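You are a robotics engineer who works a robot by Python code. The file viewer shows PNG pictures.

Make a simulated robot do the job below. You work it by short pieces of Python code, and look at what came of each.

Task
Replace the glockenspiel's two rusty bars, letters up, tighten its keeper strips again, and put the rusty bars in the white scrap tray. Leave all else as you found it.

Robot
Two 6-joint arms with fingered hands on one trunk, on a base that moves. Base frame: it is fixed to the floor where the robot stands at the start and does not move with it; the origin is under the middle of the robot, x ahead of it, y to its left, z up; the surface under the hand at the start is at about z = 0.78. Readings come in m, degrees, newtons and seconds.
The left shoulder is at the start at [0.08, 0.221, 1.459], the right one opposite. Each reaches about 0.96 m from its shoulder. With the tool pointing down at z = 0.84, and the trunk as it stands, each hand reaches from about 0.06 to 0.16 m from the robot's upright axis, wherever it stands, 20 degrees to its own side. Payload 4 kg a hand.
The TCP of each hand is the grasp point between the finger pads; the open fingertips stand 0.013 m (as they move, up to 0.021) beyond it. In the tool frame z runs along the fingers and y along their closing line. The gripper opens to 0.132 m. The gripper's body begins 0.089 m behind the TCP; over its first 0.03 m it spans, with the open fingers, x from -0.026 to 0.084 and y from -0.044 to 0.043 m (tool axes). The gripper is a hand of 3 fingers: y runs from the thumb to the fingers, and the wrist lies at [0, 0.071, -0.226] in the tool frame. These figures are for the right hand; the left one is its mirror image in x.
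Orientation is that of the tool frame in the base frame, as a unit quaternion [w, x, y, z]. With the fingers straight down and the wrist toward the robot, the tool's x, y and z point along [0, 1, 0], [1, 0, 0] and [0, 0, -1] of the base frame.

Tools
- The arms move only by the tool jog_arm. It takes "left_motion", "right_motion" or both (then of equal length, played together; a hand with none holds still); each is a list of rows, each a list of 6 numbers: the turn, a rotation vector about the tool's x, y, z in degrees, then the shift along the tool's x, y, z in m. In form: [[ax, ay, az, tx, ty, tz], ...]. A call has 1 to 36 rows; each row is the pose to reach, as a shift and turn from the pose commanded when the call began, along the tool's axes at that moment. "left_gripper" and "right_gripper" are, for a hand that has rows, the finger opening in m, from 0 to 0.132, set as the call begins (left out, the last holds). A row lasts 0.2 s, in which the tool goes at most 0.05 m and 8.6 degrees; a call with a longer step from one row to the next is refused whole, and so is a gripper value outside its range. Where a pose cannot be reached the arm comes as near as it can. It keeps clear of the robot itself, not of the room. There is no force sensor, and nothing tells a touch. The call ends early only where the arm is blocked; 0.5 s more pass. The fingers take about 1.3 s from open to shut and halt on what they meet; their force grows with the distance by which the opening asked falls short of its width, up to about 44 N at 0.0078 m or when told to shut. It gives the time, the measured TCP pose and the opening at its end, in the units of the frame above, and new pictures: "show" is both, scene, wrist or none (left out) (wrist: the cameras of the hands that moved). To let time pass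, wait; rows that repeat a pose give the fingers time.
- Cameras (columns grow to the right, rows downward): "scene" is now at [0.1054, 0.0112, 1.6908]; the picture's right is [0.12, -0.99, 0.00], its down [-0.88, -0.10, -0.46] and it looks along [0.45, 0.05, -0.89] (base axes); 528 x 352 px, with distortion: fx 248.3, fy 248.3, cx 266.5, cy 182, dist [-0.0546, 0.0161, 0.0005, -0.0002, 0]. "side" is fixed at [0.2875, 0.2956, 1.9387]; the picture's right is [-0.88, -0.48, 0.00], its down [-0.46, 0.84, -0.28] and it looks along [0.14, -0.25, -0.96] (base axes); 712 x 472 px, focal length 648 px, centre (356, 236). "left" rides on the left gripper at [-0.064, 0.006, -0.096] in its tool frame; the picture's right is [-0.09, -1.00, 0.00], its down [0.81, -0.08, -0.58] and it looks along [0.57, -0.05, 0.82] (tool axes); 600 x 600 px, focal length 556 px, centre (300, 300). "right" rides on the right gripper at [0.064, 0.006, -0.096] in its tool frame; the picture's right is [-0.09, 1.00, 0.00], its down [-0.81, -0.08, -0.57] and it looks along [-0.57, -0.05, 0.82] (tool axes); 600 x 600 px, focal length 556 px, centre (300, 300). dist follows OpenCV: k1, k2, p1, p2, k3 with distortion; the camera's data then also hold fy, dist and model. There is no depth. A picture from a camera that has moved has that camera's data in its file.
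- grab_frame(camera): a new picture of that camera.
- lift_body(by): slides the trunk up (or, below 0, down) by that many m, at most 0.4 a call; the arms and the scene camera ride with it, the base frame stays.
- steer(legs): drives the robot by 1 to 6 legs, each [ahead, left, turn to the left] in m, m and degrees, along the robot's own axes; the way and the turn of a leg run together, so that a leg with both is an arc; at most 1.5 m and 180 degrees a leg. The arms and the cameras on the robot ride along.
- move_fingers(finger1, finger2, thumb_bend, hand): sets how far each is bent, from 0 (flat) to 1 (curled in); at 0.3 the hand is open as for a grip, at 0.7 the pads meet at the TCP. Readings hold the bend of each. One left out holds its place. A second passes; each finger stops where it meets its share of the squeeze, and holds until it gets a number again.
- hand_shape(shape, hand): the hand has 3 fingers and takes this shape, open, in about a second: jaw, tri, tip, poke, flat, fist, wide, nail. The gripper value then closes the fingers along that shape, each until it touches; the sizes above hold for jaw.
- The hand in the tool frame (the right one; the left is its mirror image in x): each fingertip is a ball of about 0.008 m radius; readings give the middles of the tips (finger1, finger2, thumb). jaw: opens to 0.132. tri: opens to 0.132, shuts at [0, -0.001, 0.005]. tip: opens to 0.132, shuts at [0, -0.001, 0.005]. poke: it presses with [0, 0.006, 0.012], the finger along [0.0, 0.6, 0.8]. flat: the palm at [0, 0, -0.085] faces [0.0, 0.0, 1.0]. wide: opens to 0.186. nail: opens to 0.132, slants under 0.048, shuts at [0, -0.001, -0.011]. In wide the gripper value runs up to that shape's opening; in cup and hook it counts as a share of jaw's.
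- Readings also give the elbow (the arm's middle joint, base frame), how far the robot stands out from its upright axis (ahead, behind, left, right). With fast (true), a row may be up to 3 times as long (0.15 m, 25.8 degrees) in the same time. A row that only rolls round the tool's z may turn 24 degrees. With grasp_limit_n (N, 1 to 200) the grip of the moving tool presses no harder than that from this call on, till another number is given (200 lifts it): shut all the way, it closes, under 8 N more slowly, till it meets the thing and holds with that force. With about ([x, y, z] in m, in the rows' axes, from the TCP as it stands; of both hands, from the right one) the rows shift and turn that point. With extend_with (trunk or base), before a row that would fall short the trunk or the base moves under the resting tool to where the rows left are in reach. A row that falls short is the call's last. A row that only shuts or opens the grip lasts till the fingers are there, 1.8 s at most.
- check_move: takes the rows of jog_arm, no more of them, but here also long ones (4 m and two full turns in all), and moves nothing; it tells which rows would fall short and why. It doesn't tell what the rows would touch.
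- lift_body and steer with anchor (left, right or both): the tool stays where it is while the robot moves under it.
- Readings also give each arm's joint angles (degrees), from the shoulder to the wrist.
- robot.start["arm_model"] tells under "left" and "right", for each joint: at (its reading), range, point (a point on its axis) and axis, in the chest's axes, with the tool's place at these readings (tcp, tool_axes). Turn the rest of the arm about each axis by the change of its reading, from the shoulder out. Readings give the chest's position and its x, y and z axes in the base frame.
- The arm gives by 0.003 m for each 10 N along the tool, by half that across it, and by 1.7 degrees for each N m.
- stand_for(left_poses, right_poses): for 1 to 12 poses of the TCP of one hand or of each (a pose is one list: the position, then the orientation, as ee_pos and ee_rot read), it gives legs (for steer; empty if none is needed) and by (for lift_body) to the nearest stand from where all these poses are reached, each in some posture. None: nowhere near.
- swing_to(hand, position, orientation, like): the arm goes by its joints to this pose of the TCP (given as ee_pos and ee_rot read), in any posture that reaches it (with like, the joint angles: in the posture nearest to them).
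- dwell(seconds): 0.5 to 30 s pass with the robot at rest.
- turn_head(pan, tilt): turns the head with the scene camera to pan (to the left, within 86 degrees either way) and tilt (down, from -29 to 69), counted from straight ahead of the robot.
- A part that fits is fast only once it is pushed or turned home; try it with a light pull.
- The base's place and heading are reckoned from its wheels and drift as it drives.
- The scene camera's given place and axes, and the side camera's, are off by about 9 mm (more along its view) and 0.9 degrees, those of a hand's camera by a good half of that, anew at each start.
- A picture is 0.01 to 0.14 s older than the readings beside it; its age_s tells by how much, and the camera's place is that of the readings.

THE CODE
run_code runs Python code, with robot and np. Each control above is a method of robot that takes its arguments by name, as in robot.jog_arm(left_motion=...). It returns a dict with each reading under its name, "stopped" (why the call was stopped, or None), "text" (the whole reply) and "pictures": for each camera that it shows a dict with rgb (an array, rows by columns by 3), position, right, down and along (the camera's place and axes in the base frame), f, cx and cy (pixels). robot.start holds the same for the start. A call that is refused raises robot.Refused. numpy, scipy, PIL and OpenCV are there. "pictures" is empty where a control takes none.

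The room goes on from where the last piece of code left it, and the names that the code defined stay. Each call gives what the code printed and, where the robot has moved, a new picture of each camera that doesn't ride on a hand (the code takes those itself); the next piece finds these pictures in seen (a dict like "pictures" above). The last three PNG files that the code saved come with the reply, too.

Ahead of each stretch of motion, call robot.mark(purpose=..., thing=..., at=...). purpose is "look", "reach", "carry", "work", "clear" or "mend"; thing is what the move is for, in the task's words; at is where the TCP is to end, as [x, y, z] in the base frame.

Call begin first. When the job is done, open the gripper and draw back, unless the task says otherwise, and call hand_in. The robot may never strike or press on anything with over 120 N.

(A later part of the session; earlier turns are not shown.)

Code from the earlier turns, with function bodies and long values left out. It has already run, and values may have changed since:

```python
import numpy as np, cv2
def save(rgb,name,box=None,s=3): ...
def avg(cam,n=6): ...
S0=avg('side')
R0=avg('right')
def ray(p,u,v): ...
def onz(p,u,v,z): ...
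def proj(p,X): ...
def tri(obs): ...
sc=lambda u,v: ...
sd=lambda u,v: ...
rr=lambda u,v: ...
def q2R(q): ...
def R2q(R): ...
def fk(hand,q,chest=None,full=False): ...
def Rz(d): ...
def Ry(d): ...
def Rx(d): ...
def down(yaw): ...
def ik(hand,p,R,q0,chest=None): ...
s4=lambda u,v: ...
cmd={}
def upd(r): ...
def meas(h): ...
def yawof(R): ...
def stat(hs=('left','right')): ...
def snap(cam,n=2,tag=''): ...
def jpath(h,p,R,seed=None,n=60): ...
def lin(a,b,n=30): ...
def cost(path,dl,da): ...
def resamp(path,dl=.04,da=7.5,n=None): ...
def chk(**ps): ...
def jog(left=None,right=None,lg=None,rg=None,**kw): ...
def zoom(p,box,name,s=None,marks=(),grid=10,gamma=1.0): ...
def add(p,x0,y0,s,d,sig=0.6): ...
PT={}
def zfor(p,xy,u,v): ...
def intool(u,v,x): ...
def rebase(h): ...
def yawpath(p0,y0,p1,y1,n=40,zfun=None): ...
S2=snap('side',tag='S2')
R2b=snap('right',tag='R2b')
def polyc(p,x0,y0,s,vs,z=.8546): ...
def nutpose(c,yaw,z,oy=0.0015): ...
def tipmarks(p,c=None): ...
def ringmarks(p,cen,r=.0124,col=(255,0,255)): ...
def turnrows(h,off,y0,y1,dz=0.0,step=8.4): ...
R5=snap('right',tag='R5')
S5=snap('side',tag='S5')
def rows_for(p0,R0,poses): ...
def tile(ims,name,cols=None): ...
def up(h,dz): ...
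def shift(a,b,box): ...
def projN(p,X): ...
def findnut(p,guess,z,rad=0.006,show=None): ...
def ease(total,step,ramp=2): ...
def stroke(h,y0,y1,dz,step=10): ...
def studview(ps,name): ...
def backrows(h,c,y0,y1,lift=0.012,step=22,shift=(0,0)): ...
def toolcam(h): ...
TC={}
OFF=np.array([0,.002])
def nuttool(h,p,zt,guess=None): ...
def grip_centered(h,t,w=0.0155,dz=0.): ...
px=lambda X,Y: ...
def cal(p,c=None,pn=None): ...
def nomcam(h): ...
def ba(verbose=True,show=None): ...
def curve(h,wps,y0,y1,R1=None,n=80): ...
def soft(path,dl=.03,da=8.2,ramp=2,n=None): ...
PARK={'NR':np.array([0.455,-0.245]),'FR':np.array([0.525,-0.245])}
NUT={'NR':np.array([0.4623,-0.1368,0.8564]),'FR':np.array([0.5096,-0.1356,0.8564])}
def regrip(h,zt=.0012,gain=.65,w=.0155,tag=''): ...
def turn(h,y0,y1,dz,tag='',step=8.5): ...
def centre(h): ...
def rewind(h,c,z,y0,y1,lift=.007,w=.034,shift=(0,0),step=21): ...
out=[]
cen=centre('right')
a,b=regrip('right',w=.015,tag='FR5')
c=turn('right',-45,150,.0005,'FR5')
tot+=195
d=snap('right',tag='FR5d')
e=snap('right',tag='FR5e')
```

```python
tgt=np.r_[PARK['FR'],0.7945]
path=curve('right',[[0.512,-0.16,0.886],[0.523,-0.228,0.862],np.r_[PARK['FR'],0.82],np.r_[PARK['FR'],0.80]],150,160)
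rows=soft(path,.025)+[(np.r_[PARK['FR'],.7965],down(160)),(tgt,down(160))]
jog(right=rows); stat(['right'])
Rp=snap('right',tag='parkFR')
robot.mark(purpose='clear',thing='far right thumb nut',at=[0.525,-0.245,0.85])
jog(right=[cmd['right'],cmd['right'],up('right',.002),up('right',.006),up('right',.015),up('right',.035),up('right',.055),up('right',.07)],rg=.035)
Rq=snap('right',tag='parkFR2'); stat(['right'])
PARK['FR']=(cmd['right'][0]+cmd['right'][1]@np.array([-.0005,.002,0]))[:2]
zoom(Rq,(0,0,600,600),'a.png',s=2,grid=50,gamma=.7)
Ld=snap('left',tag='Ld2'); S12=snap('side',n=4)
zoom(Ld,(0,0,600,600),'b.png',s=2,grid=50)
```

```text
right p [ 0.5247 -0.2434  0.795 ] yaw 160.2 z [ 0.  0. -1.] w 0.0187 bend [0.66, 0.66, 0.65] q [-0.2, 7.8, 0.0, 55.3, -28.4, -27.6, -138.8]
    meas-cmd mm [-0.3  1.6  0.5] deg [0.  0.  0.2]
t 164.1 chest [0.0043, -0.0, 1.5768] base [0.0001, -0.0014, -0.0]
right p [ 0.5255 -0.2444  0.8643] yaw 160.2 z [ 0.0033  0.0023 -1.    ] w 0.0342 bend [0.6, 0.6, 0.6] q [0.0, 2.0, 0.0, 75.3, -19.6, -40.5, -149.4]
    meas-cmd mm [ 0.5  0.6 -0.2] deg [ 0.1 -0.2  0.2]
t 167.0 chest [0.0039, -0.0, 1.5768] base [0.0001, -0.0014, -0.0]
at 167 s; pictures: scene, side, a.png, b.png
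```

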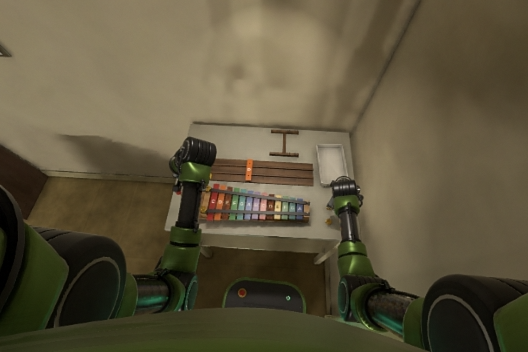

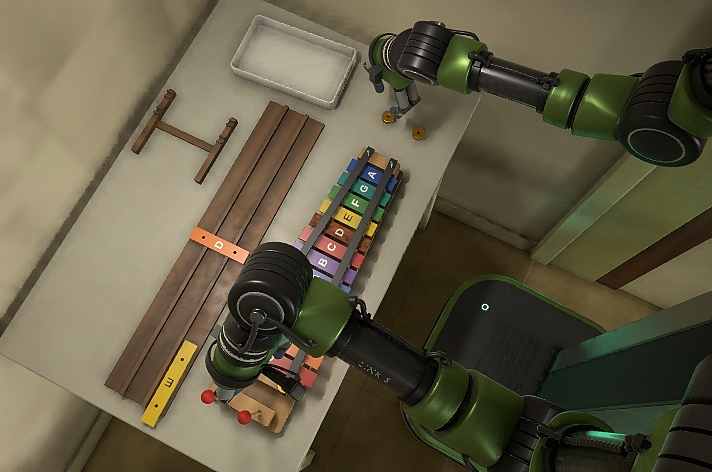

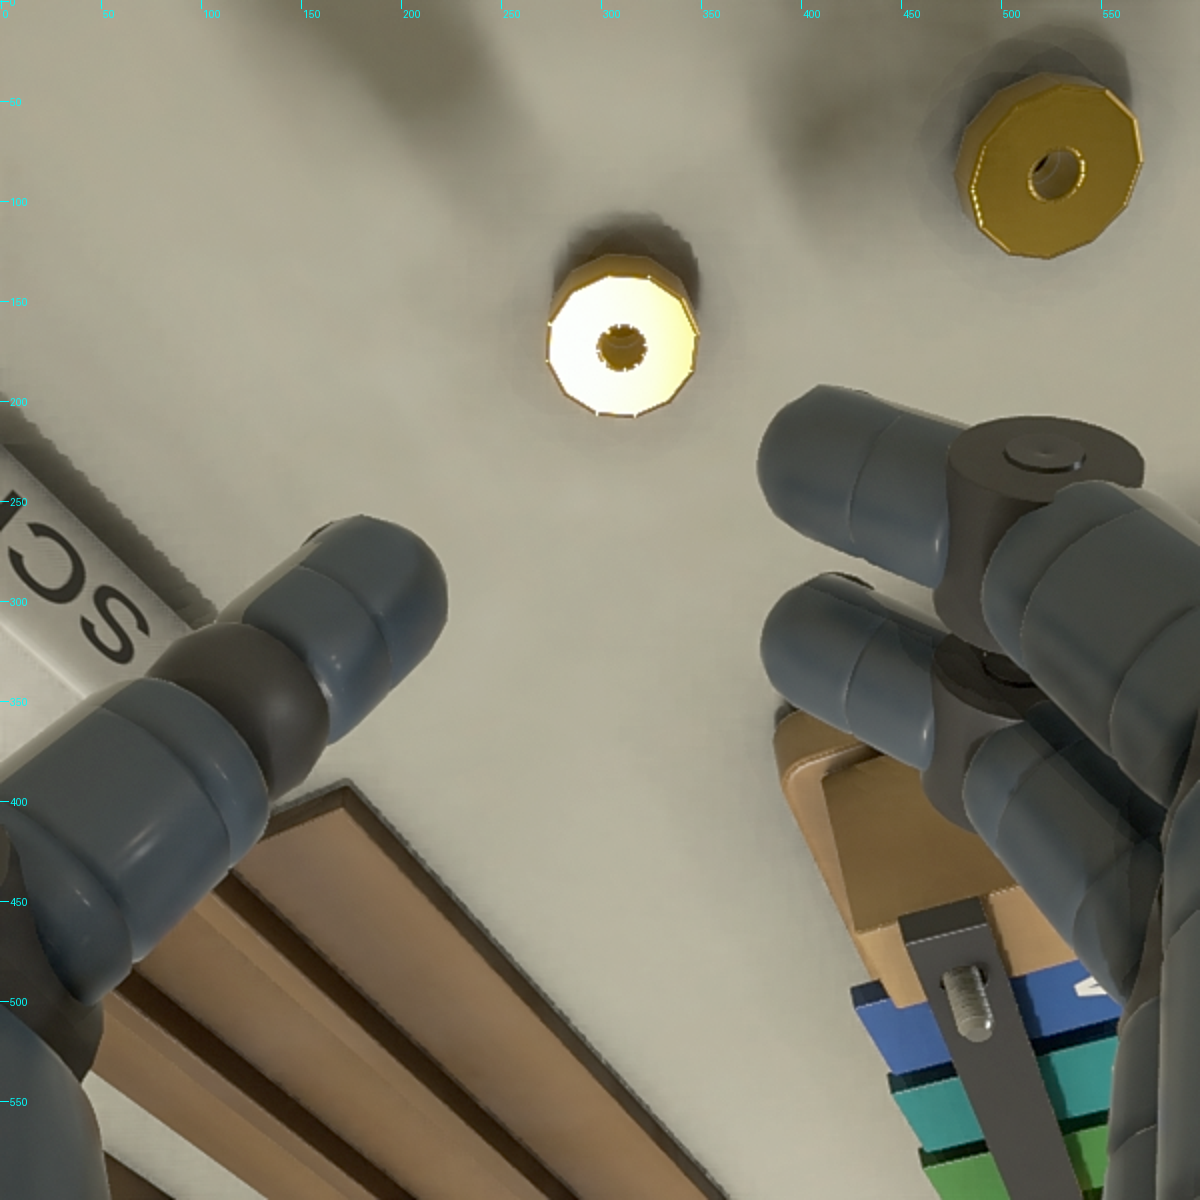

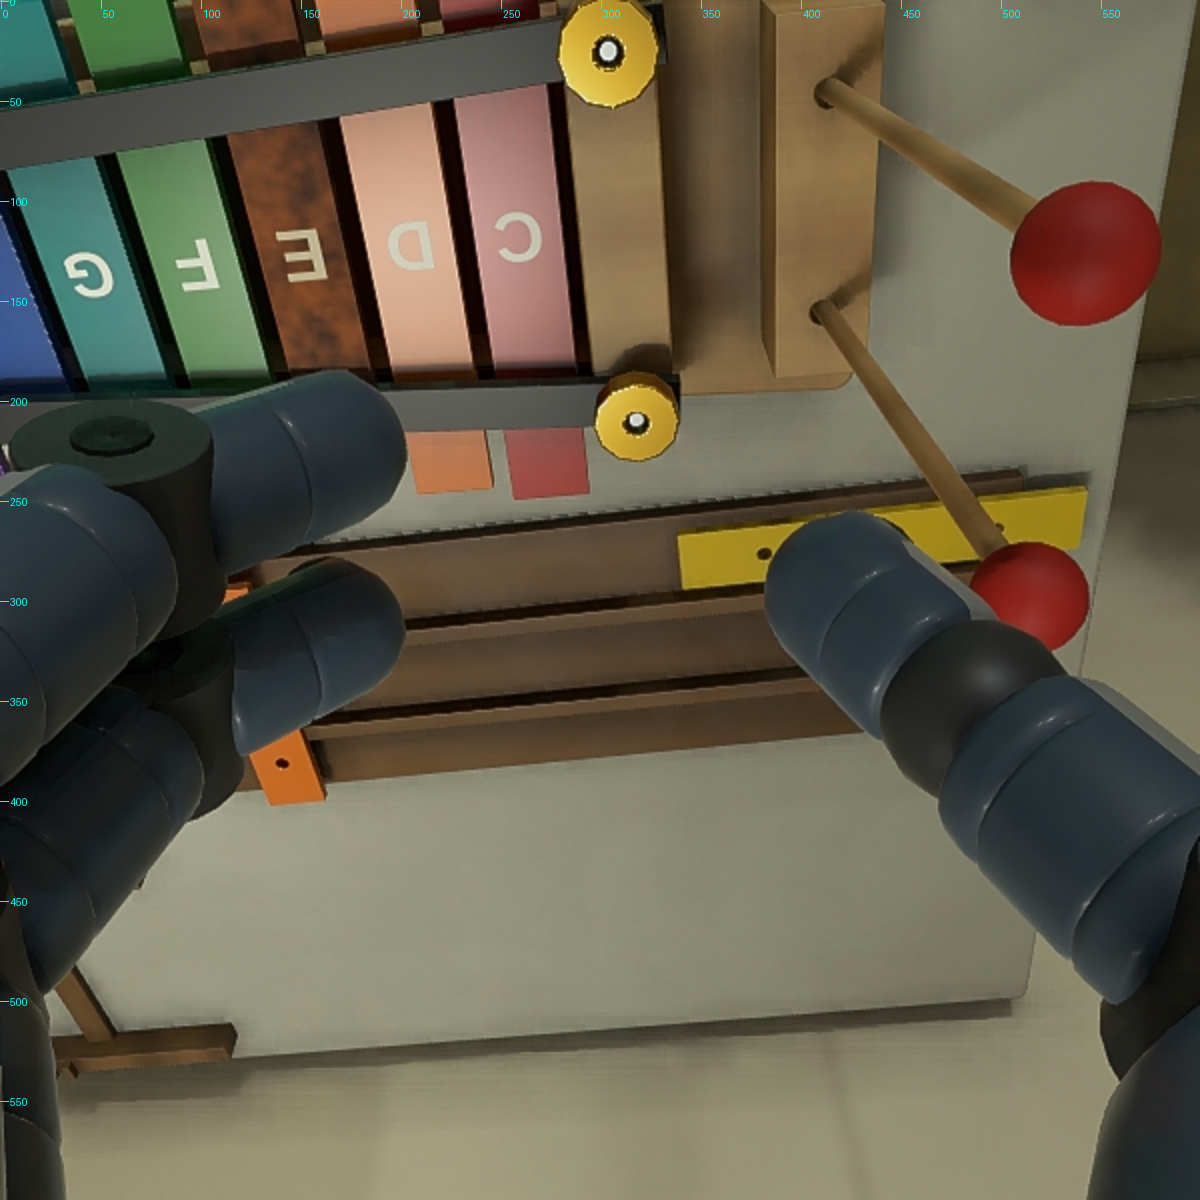

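```python
def boxm(p,pose,lo,hi,col):
    c=cal(p); out=[]
    for x in(lo[0],hi[0]):
        for y in(lo[1],hi[1]):
            for z in(lo[2],hi[2]): out.append((*proj(c,pose[0]+pose[1]@[x,y,z]),col))
    return out
def circ(p,pose,z,r,col,cy=0):
    c=cal(p); return [(*proj(c,pose[0]+pose[1]@[r*np.cos(k),cy+r*np.sin(k),z]),col) for k in np.linspace(0,6.283,37)]
S12['cam']='side'
views=[(S2,R2b['tcp']),(S5,R5['tcp']),(S12,meas('right')),(S0,R0['tcp'])]
ims=[]
for p,pose in views:
    u=proj(cal(p),pose[0]+pose[1]@[0,0,-.1]); m=circ(p,pose,-.045,.055,(255,0,0))+circ(p,pose,-.132,.055,(0,255,255))
    ims.append(zoom(p,(u[0]-60,u[1]-60,u[0]+60,u[1]+60),None,s=6,marks=m,grid=10,gamma=.6))
tile(ims,'a.png',2)
# finger outline from the hand camera
T=TC['right']
def intool(T,u,v,x):
    o,d=ray(T,u,v);return o+d*(x-o[0])/d[0]
zoom(R5,(0,150,600,600),'b.png',s=2,grid=50,gamma=.7)
for n,u,v,x in[('thumb j1',167,353,0),('thumb j2 cap',-3,418,.011),('f1 cap1',463,230,.022),('f1 cap2',612,325,.023),('f2 cap1',455,332,-.002)]:
    print(n,intool(T,u,v,x))
```

```text
thumb j1 [ 0.     -0.0266 -0.0143]
thumb j2 cap [ 0.011  -0.0444 -0.0399]
f1 cap1 [ 0.022   0.0286 -0.0147]
f1 cap2 [ 0.023   0.0397 -0.0432]
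f2 cap1 [-0.002   0.0295 -0.0118]
at 167 s; pictures: a.png, b.png
```

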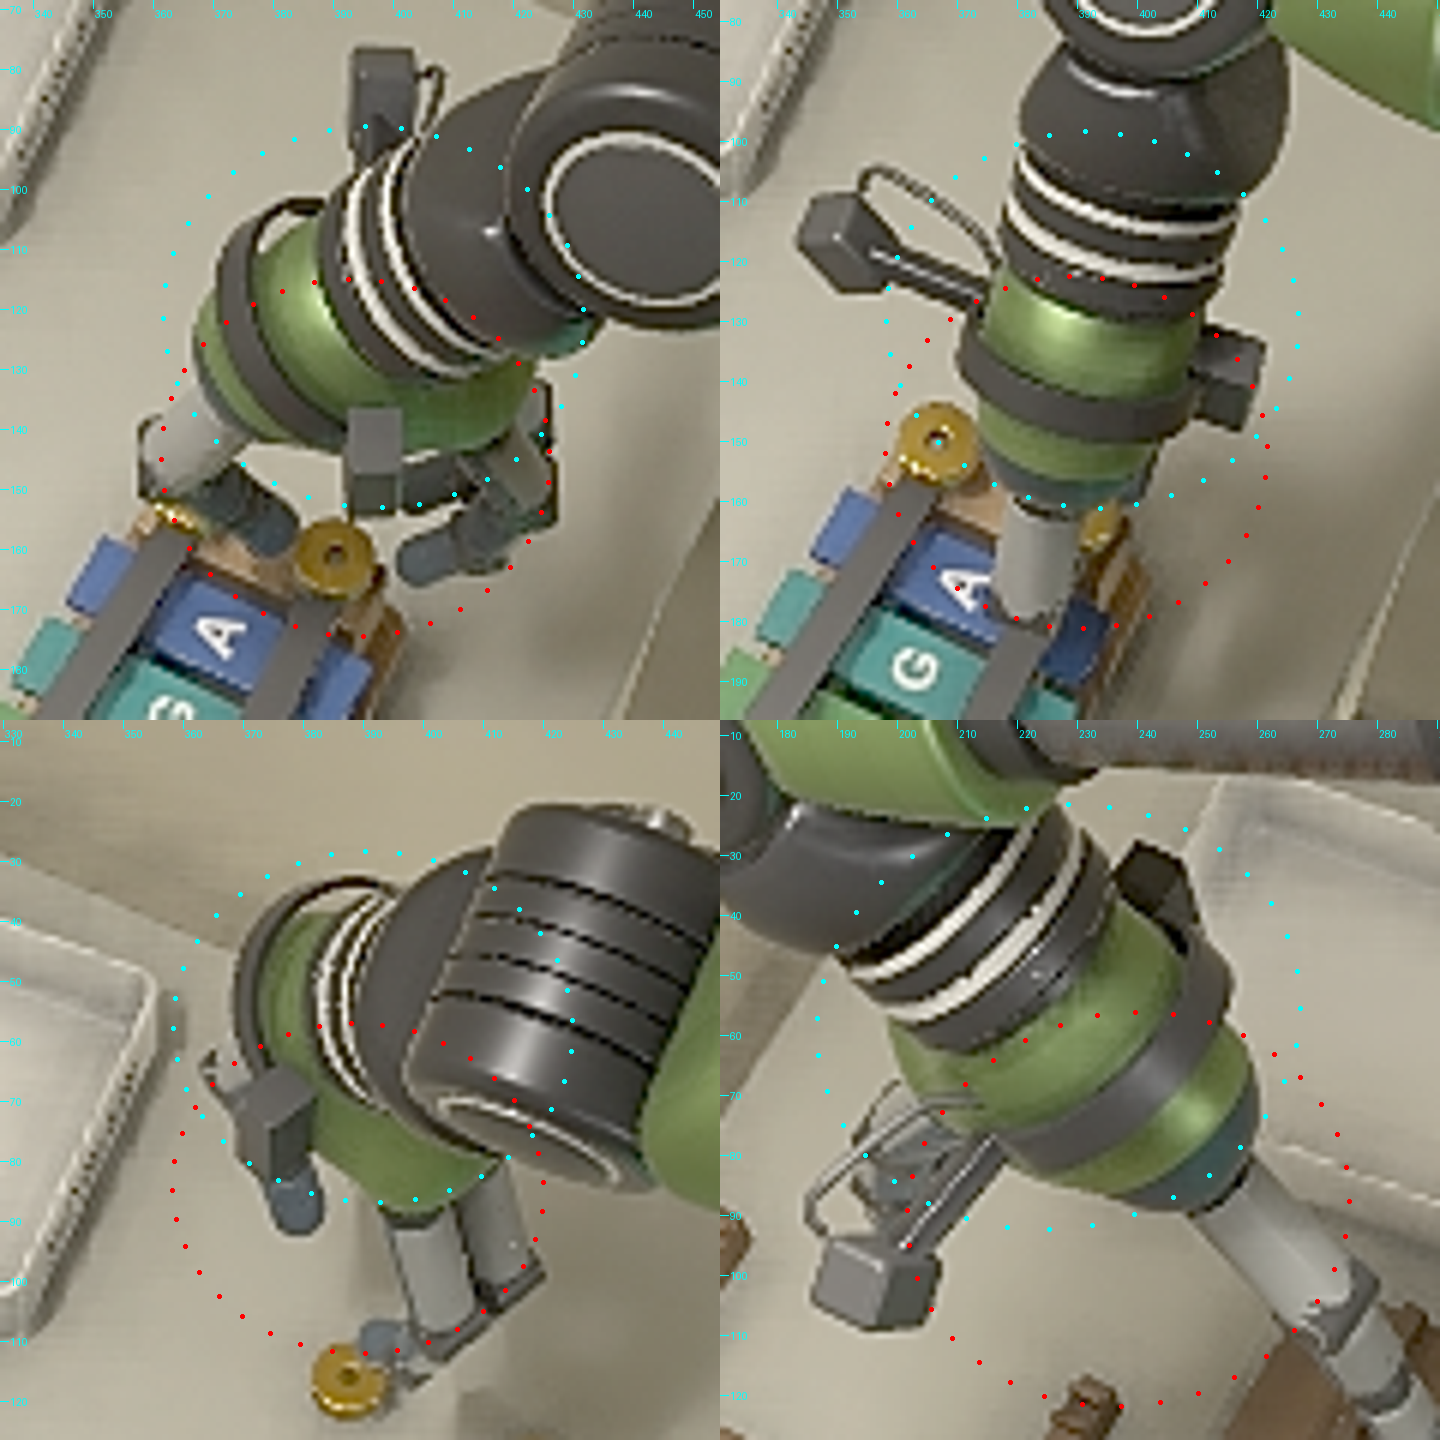

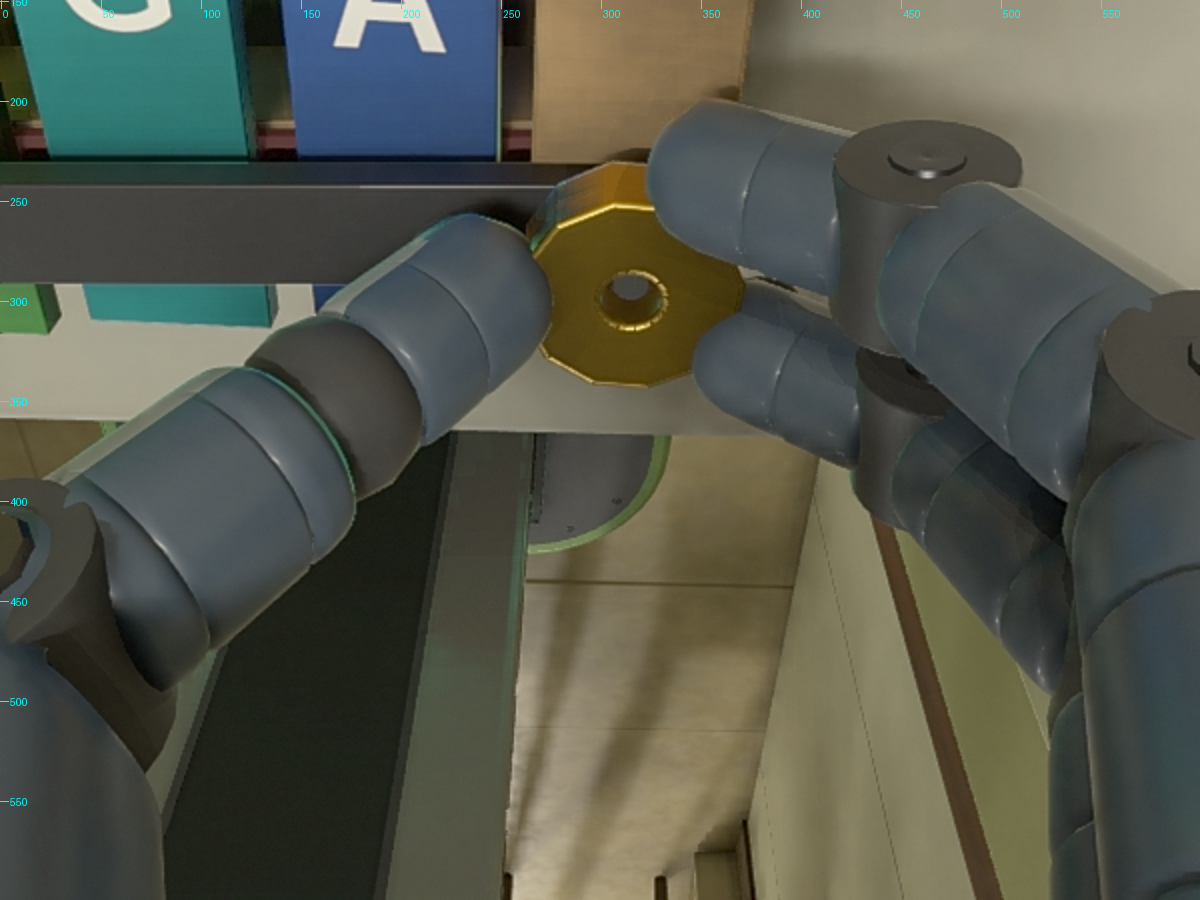

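```python
def redblobs(p):
    a=p['rgb'].astype(int); m=((a[...,0]>90)&(a[...,0]>2.6*a[...,1])&(a[...,0]>2.6*a[...,2])).astype(np.uint8)
    n,l,st,ce=cv2.connectedComponentsWithStats(m); return [(np.round(ce[i],1),st[i,4],st[i,2],st[i,3]) for i in range(1,n) if st[i,4]>60]
print(redblobs(S12)); print(redblobs(Ld))
cS=cal(S12);cL=cal(Ld)
bN=tri([(cS,244.4,416.5),(cL,542.5,126.5)]);bF=tri([(cS,207.5,396.5),(cL,515.5,298)]);print(bN,bF)
BALL={'N':bN[0],'F':bF[0]}
def handclear(c,yaw,z,w=.0155,balls=None):
    """rough clearance (mm) of left hand parts to mallets"""
    p,R=nutpose(c,yaw,z,.002); k=(w-.0155)*.28
    boxes={'thumb':([-.012,-.0565-k,-.055],[.012,-.02,-.025]),'fing':([-.023,.02,-.058],[.023,.051+k,-.028]),'body':([-.028,-.044,-.14],[.028,.046,-.085]),
           'block':([.03,-.012,-.15],[.05,.018,-.11]),'cam':([-.088,-.012,-.15],[-.03,.026,-.08]),'wrist':([-.033,0,-.19],[.033,.06,-.152])}
    out={}
    for m,hole in(('N',PT['holeN']),('F',PT['holeF'])):
        b=(balls or BALL)[m]; X=np.array([hole+(b-hole)*s for s in np.linspace(0,1,25)]); rad=np.r_[[.003]*24,.012]; X=(X-p)@R
        for n,(lo,hi) in boxes.items():
            d=np.linalg.norm(X-np.clip(X,lo,hi),axis=1)-rad; out[n+m]=d.min()*1000
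    n=min(out,key=out.get); return n,round(out[n],1)
for nm in('nutNL','nutFL'):
    print(nm,[(y,handclear(PT[nm],y,.858),handclear(PT[nm],y,.858,.032)[1]) for y in range(-100,190,15)])
    for z in(.858,.875):
        print(z,[(y,int(round(ik('left',np.r_[PT[nm][:2],z],down(y),[10,10,0,65,0,-100,0])[0][5])),round(ik('left',np.r_[PT[nm][:2],z],down(y),[10,10,0,65,0,-100,0])[1],2)) for y in(-30,-10,0,10,20,30,45)])
```

```text
[(array([207.4, 396.3]), np.int32(139), np.int32(13), np.int32(14)), (array([243.9, 416.9]), np.int32(140), np.int32(13), np.int32(13))]
[(array([543.4, 126.8]), np.int32(3965), np.int32(73), np.int32(71)), (array([518.9, 296.7]), np.int32(1835), np.int32(57), np.int32(52))]
(array([0.438 , 0.3593, 0.9943]), [0.0004136485684774333, 0.00041364856847748993]) (array([0.4982, 0.3612, 0.9937]), [0.0004539817436105031, 0.0004539817436104662])
nutNL [(-100, ('thumbN', np.float64(-0.8)), np.float64(-3.0)), (-85, ('thumbN', np.float64(3.4)), np.float64(3.4)), (-70, ('bodyN', np.float64(-0.3)), np.float64(-0.3)), (-55, ('bodyN', np.float64(4.2)), np.float64(4.2)), (-40, ('blockN', np.float64(9.2)), np.float64(9.2)), (-25, ('blockN', np.float64(1.1)), np.float64(1.1)), (-10, ('blockN', np.float64(2.9)), np.float64(2.9)), (5, ('blockN', np.float64(1.3)), np.float64(1.3)), (20, ('blockN', np.float64(4.1)), np.float64(4.1)), (35, ('bodyN', np.float64(7.7)), np.float64(7.7)), (50, ('bodyN', np.float64(0.8)), np.float64(0.8)), (65, ('wristN', np.float64(4.2)), np.float64(3.2)), (80, ('wristN', np.float64(5.2)), np.float64(4.3)), (95, ('wristN', np.float64(4.6)), np.float64(1.2)), (110, ('bodyN', np.float64(1.6)), np.float64(1.6)), (125, ('camF', np.float64(-5.5)), np.float64(-5.5)), (140, ('camF', np.float64(-5.0)), np.float64(-5.0)), (155, ('camN', np.float64(-12.0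)), np.float64(-12.0)), (170, ('camN', np.float64(-12.0)), np.float64(-12.0)), (185, ('camN', np.float64(-11.6)), np.float64(-11.6))]
0.858 [(-30, -107, np.float64(0.0)), (-10, -112, np.float64(0.0)), (0, -113, np.float64(0.0)), (10, -113, np.float64(0.0)), (20, -113, np.float64(0.0)), (30, -112, np.float64(0.0)), (45, -110, np.float64(0.0))]
0.875 [(-30, -110, np.float64(0.0)), (-10, -115, np.float64(0.0)), (0, -115, np.float64(0.47)), (10, -115, np.float64(0.68)), (20, -115, np.float64(0.6)), (30, -115, np.float64(0.23)), (45, -113, np.float64(0.0))]
nutFL [(-100, ('bodyF', np.float64(5.0)), np.float64(5.0)), (-85, ('thumbF', np.float64(4.0)), np.float64(3.7)), (-70, ('thumbF', np.float64(1.7)), np.float64(-2.7)), (-55, ('thumbF', np.float64(0.8)), np.float64(-1.2)), (-40, ('bodyF', np.float64(5.7)), np.float64(5.7)), (-25, ('bodyF', np.float64(7.5)), np.float64(7.5)), (-10, ('blockF', np.float64(15.0)), np.float64(15.0)), (5, ('blockF', np.float64(7.0)), np.float64(7.0)), (20, ('blockF', np.float64(8.4)), np.float64(8.4)), (35, ('blockF', np.float64(7.3)), np.float64(7.3)), (50, ('blockF', np.float64(8.0)), np.float64(8.0)), (65, ('bodyF', np.float64(13.5)), np.float64(13.5)), (80, ('wristF', np.float64(5.6)), np.float64(5.6)), (95, ('wristF', np.float64(6.4)), np.float64(4.2)), (110, ('wristF', np.float64(8.5)), np.float64(7.0)), (125, ('wristF', np.float64(7.8)), np.float64(5.5)), (140, ('wristF', np.float64(5.2)), np.float64(4.1)), (155, ('bodyF', np.float64(8.4)), np.float64(8.4)), (170, ('camF', np.float64(3.7)), np.float64(3.7)), (185, ('camF', np.float64(-12.0)), np.float64(-12.0))]
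0.858 [(-30, -96, np.float64(0.0)), (-10, -96, np.float64(0.0)), (0, -93, np.float64(0.02)), (10, -93, np.float64(0.06)), (20, -93, np.float64(0.01)), (30, -96, np.float64(0.0)), (45, -97, np.float64(0.0))]
0.875 [(-30, -102, np.float64(0.0)), (-10, -104, np.float64(0.0)), (0, -104, np.float64(0.0)), (10, -104, np.float64(0.0)), (20, -104, np.float64(0.0)), (30, -104, np.float64(0.0)), (45, -102, np.float64(0.0))]
at 167 s; pictures: none, as the robot has not moved
```

```python
def tri_tool(obs):
    A=np.zeros((3,3));b=np.zeros(3);rs=[]
    for p,pose,u,v in obs:
        o,d=ray(cal(p),u,v); o=pose[1].T@(o-pose[0]); d=pose[1].T@d; M=np.eye(3)-np.outer(d,d);A+=M;b+=M@o;rs.append((o,M))
    X=np.linalg.solve(A,b); return np.round(X,4),[round(float(np.linalg.norm(M@(X-o))),4) for o,M in rs]
org=[]
for p,pose in views:
    u=proj(cal(p),pose[0]+pose[1]@[0,0,-.1]); org.append((int(u[0]-60),int(u[1]-60)))
def ob(i,X,Y): return (views[i][0],views[i][1],org[i][0]+(X%720)/6-.5,org[i][1]+(Y%720)/6-.5)
print('outer top -y',tri_tool([ob(0,347,473),ob(1,1255,392),ob(2,236,1110)]))
print('outer top +y',tri_tool([ob(0,402,473),ob(1,1268,343),ob(2,275,1135)]))
print('outer bot -y',tri_tool([ob(0,350,516),ob(1,1245,432),ob(2,235,1155)]))
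print('outer bot +y',tri_tool([ob(0,402,516),ob(2,277,1188)]))
print('cam centre',tri_tool([ob(0,385,85),ob(1,840,243),ob(3,875,1280)]))
print('cable',tri_tool([ob(0,438,72),ob(1,878,172),ob(3,810,1205)]))
zoom(S12,(170,230,330,430),'a.png',s=6,grid=20,gamma=.6)
```

```text
outer top -y (array([-0.046 , -0.0069, -0.1315]), [0.002, 0.0015, 0.0015])
outer top +y (array([-0.0453,  0.007 , -0.133 ]), [0.0016, 0.0014, 0.0021])
outer bot -y (array([-0.046 , -0.0064, -0.1062]), [0.0003, 0.0013, 0.0011])
outer bot +y (array([-0.0422,  0.0076, -0.1007]), [0.0013, 0.0013])
cam centre (array([ 0.0733,  0.0058, -0.1203]), [0.0011, 0.0012, 0.0003])
cable (array([ 0.0685,  0.0205, -0.1354]), [0.0008, 0.0011, 0.0011])
at 167 s; pictures: a.png
```

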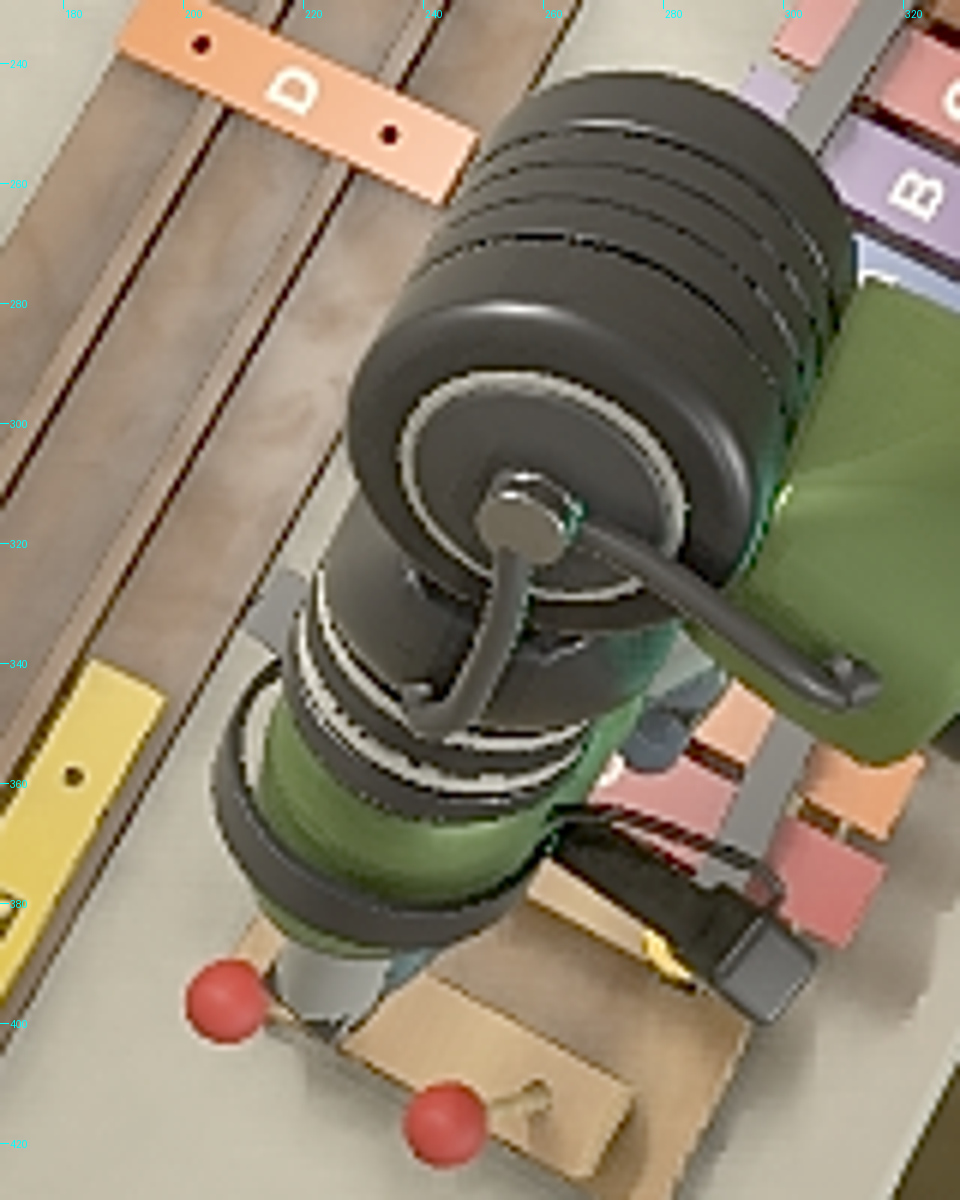

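```python
tgt=np.array([0.429,0.283,0.880])
robot.mark(purpose='reach',thing='near left thumb nut',at=[0.429,0.295,0.858])
path=curve('left',[[0.438,0.270,1.01],[0.431,0.268,0.93],tgt],-100,-72)
rows=soft(path,.03); rows+=[rows[-1]]
r=chk(left=rows)
if 'every' in r['text']:
    jog(left=rows,lg=.032,grasp_limit_n=25); stat(['left'])
    L2=snap('left',n=3,tag='L2'); c=cal(L2)
    zoom(L2,(0,0,600,600),'a.png',s=2,marks=[proj(c,PT[k]) for k in('nutNL','nutFL','Cfp','holeN','holeF','Enm','Efm','Eh1')]+tipmarks(L2),grid=50)
    print(findnut(L2,PT['nutNL'],.8563),findnut(L2,PT['nutFL'],.8563),proj(c,PT['nutNL']),proj(c,PT['nutFL']))
```

```text
every row is in reach
left fingertips at the last pose, as now bent (base frame): [[0.425, 0.254, 0.875], [0.448, 0.261, 0.875], [0.419, 0.312, 0.876]]
left p [0.427  0.2836 0.8794] yaw -72.2 z [-0.0012  0.0079 -1.    ] w 0.0326 bend [0.6, 0.6, 0.6] q [-0.9, -0.1, 0.0, 80.3, -38.1, -94.2, -69.2]
    meas-cmd mm [-2.   0.6 -0.6] deg [ 0.5  0.1 -0.2]
t 169.5 chest [0.0041, -0.0, 1.5768] base [0.0001, -0.0014, -0.0]
(array([327.7719, 256.7151]), np.float64(0.9752948724784573)) (array([209.269, 483.983]), np.float64(0.9417670063750858)) [331.8923 256.2286] [215.5281 480.4353]
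at 170 s; pictures: scene, side, a.png
```

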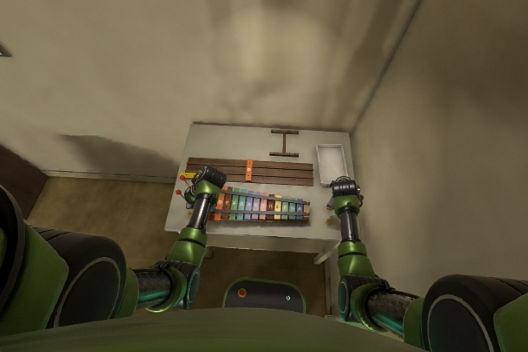

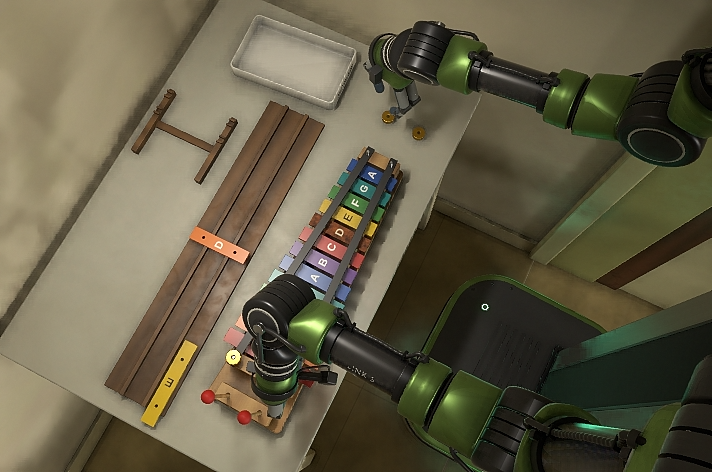

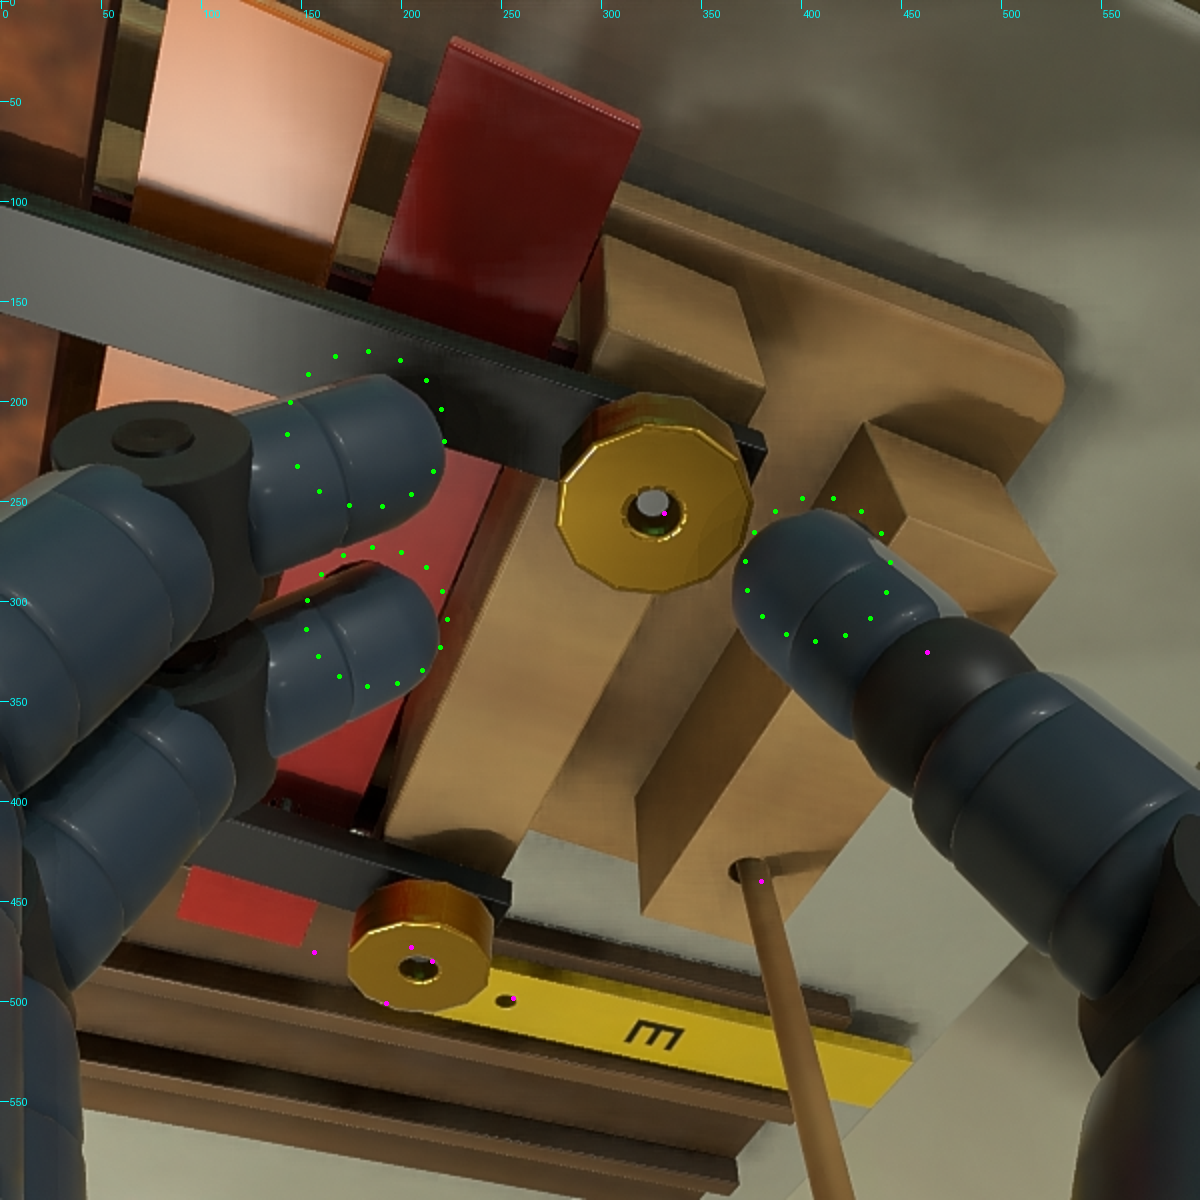

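```python
add(L2,0,0,2,dict(nutNL=(654,513),nutFL=(418.5,969),Cfp=(302,947),holeF=(748,873),Eh1=(505.5,1001.5),Enp=(912,1060),Efp=(877,1105)),.7)
ba(show=['nutNL','nutFL','nutNR','nutFR','Eh1','Eh2','Enp','Efp','Dh1','Dh2','Cfp'])
t=onz(TC['left'],326.5,256,.880-.8563); print(t)
c=cmd['left'][0]+cmd['left'][1]@t; print('NL in cmd frame',c)
NUT['NL']=c
g=nutpose(c,-72,0.8582,.002)
jog(left=[(g[0]+[0,-.003,.018],g[1]),(g[0]+[0,0,.012],g[1]),(g[0]+[0,0,.004],g[1]),g,g]); stat(['left'])
La=snap('left',tag='NL0'); print(nuttool('left',La,.0016))
zoom(La,(100,150,500,400),'a.png',s=3,grid=20,gamma=.7)
```

```text
tip right [-1.4 -4.2]
  tip right [-0.6  0.3]
  tip right [0.8 2.2]
  tip left [-0.5 -5. ]
  tip left [-0.4  0.5]
  tip left [1.6 1.2]
cost 35.284025301346226
left [ 0.7351 -0.986  -2.0028] [ 0.0291  0.5383 -0.3226]
right [-0.6348 -2.3628 -2.9925] [ 0.0688 -0.005  -0.0312]
side [-0.4007  1.5349  3.4337] [ 0.2733 -0.3199  0.0084]
scene [  1.6096   0.0995 -18.3167] [-0.3955  1.0001  0.1542]
{'right': array([ 0.0677,  0.0057, -0.0971]), 'left': array([-0.066 ,  0.0055, -0.0971])}
nutNL [0.429  0.2937 0.8572]
nutFL [0.5265 0.2955 0.8573]
nutNR [ 0.4632 -0.1361  0.857 ]
nutFR [ 0.5103 -0.135   0.857 ]
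Eh1 [0.616  0.3417 0.7934]
Eh2 [0.6121 0.429  0.7924]
Enp [0.5979 0.46   0.7924]
Efp [0.6218 0.4618 0.793 ]
Dh1 [0.7005 0.1381 0.8023]
Dh2 [0.6357 0.1354 0.8022]
Cfp [0.5632 0.2795 0.8317]
[ 0.0041 -0.0091  0.0237]
NL in cmd frame [0.4301 0.2929 0.8563]
left p [0.4281 0.2951 0.8587] yaw -72.2 z [-0.0012  0.0079 -1.    ] w 0.0326 bend [0.6, 0.6, 0.6] q [0.8, 1.0, 0.0, 75.3, -38.4, -90.1, -68.0]
    meas-cmd mm [-1.4  0.3  0.5] deg [ 0.5  0.1 -0.2]
t 170.7 chest [0.0042, -0.0, 1.5768] base [0.0001, -0.0014, -0.0]
(array([0.0006, 0.0009, 0.0016]), array([287.1304, 290.3189]), np.float64(0.973489947871841))
at 171 s; pictures: scene, side, a.png
```

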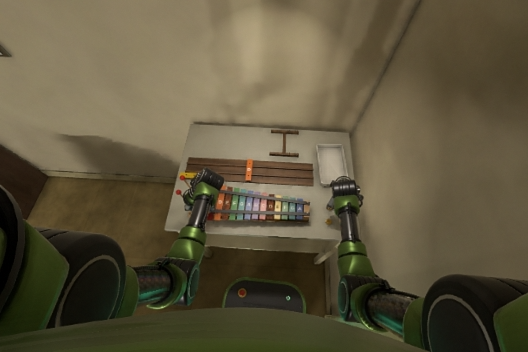

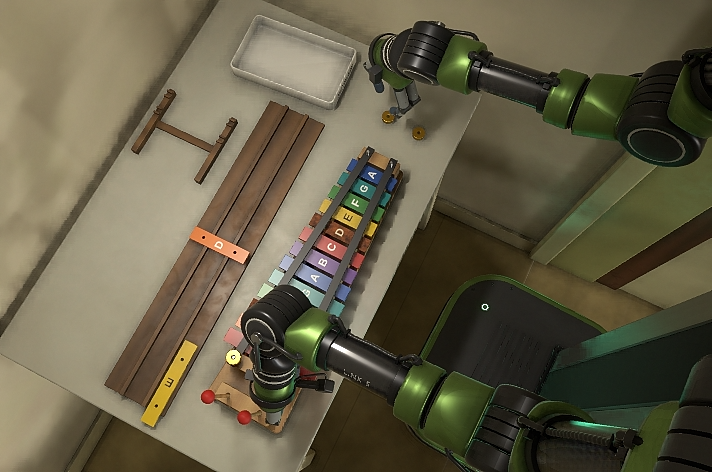

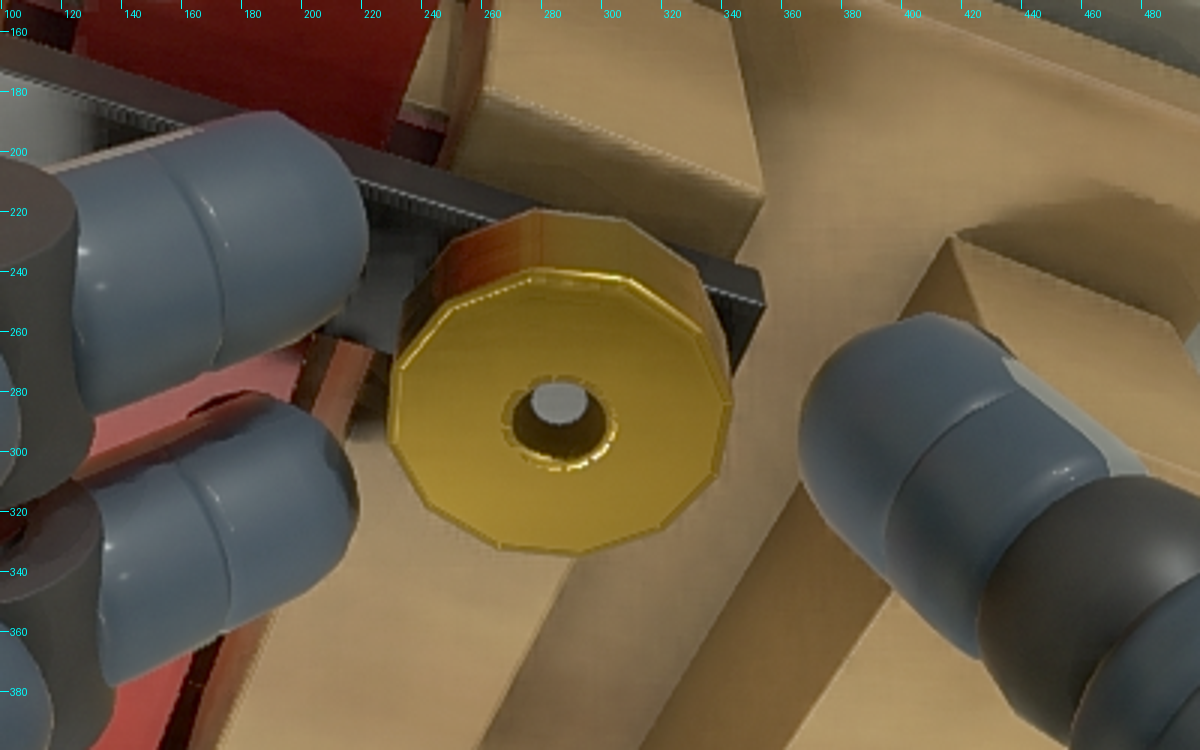

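```python
robot.mark(purpose='work',thing='near left thumb nut',at=[float(x) for x in cmd['left'][0]])
a,b=regrip('left',.0016,w=.015,tag='NL1')
r=chk(left=turnrows('left',OFF,-72,105,.0005,8.5))
c=turn('left',-72,20,.0002,'NL1'); Sa=snap('side',tag='NL1mid'); Ca=snap('scene'); print(redblobs(Sa)); stat(['left'])
tile([zoom(Sa,(180,310,340,450),None,s=5,grid=20,gamma=.7),zoom(Ca,(150,130,250,230),None,s=7,grid=20,gamma=.7)],'b.png')
studview([b,c],'a.png')
```

```text
NL1 seen [0.6 0.9] -> held [0.4 1.5] w 0.0196 centre [0.4303 0.2937 0.8582]
every row is in reach
left fingertips at the last pose, as now bent (base frame): [[0.437, 0.311, 0.855], [0.414, 0.303, 0.855], [0.433, 0.277, 0.857]]
NL1 turned 92 held [0.4 1.3] tips y [ 15.4  12.7 -16. ] t 175.3
[]
left p [0.4267 0.2934 0.858 ] yaw 20.1 z [-0.0043  0.0079 -1.    ] w 0.0192 bend [0.66, 0.68, 0.64] q [13.0, 10.2, 0.0, 63.9, 4.5, -113.8, 7.6]
    meas-cmd mm [-1.7  0.4 -0.4] deg [0.5 0.2 0.1]
t 175.3 chest [0.0039, -0.0, 1.5768] base [0.0001, -0.0014, -0.0]
at 175 s; pictures: scene, side, b.png, a.png
```

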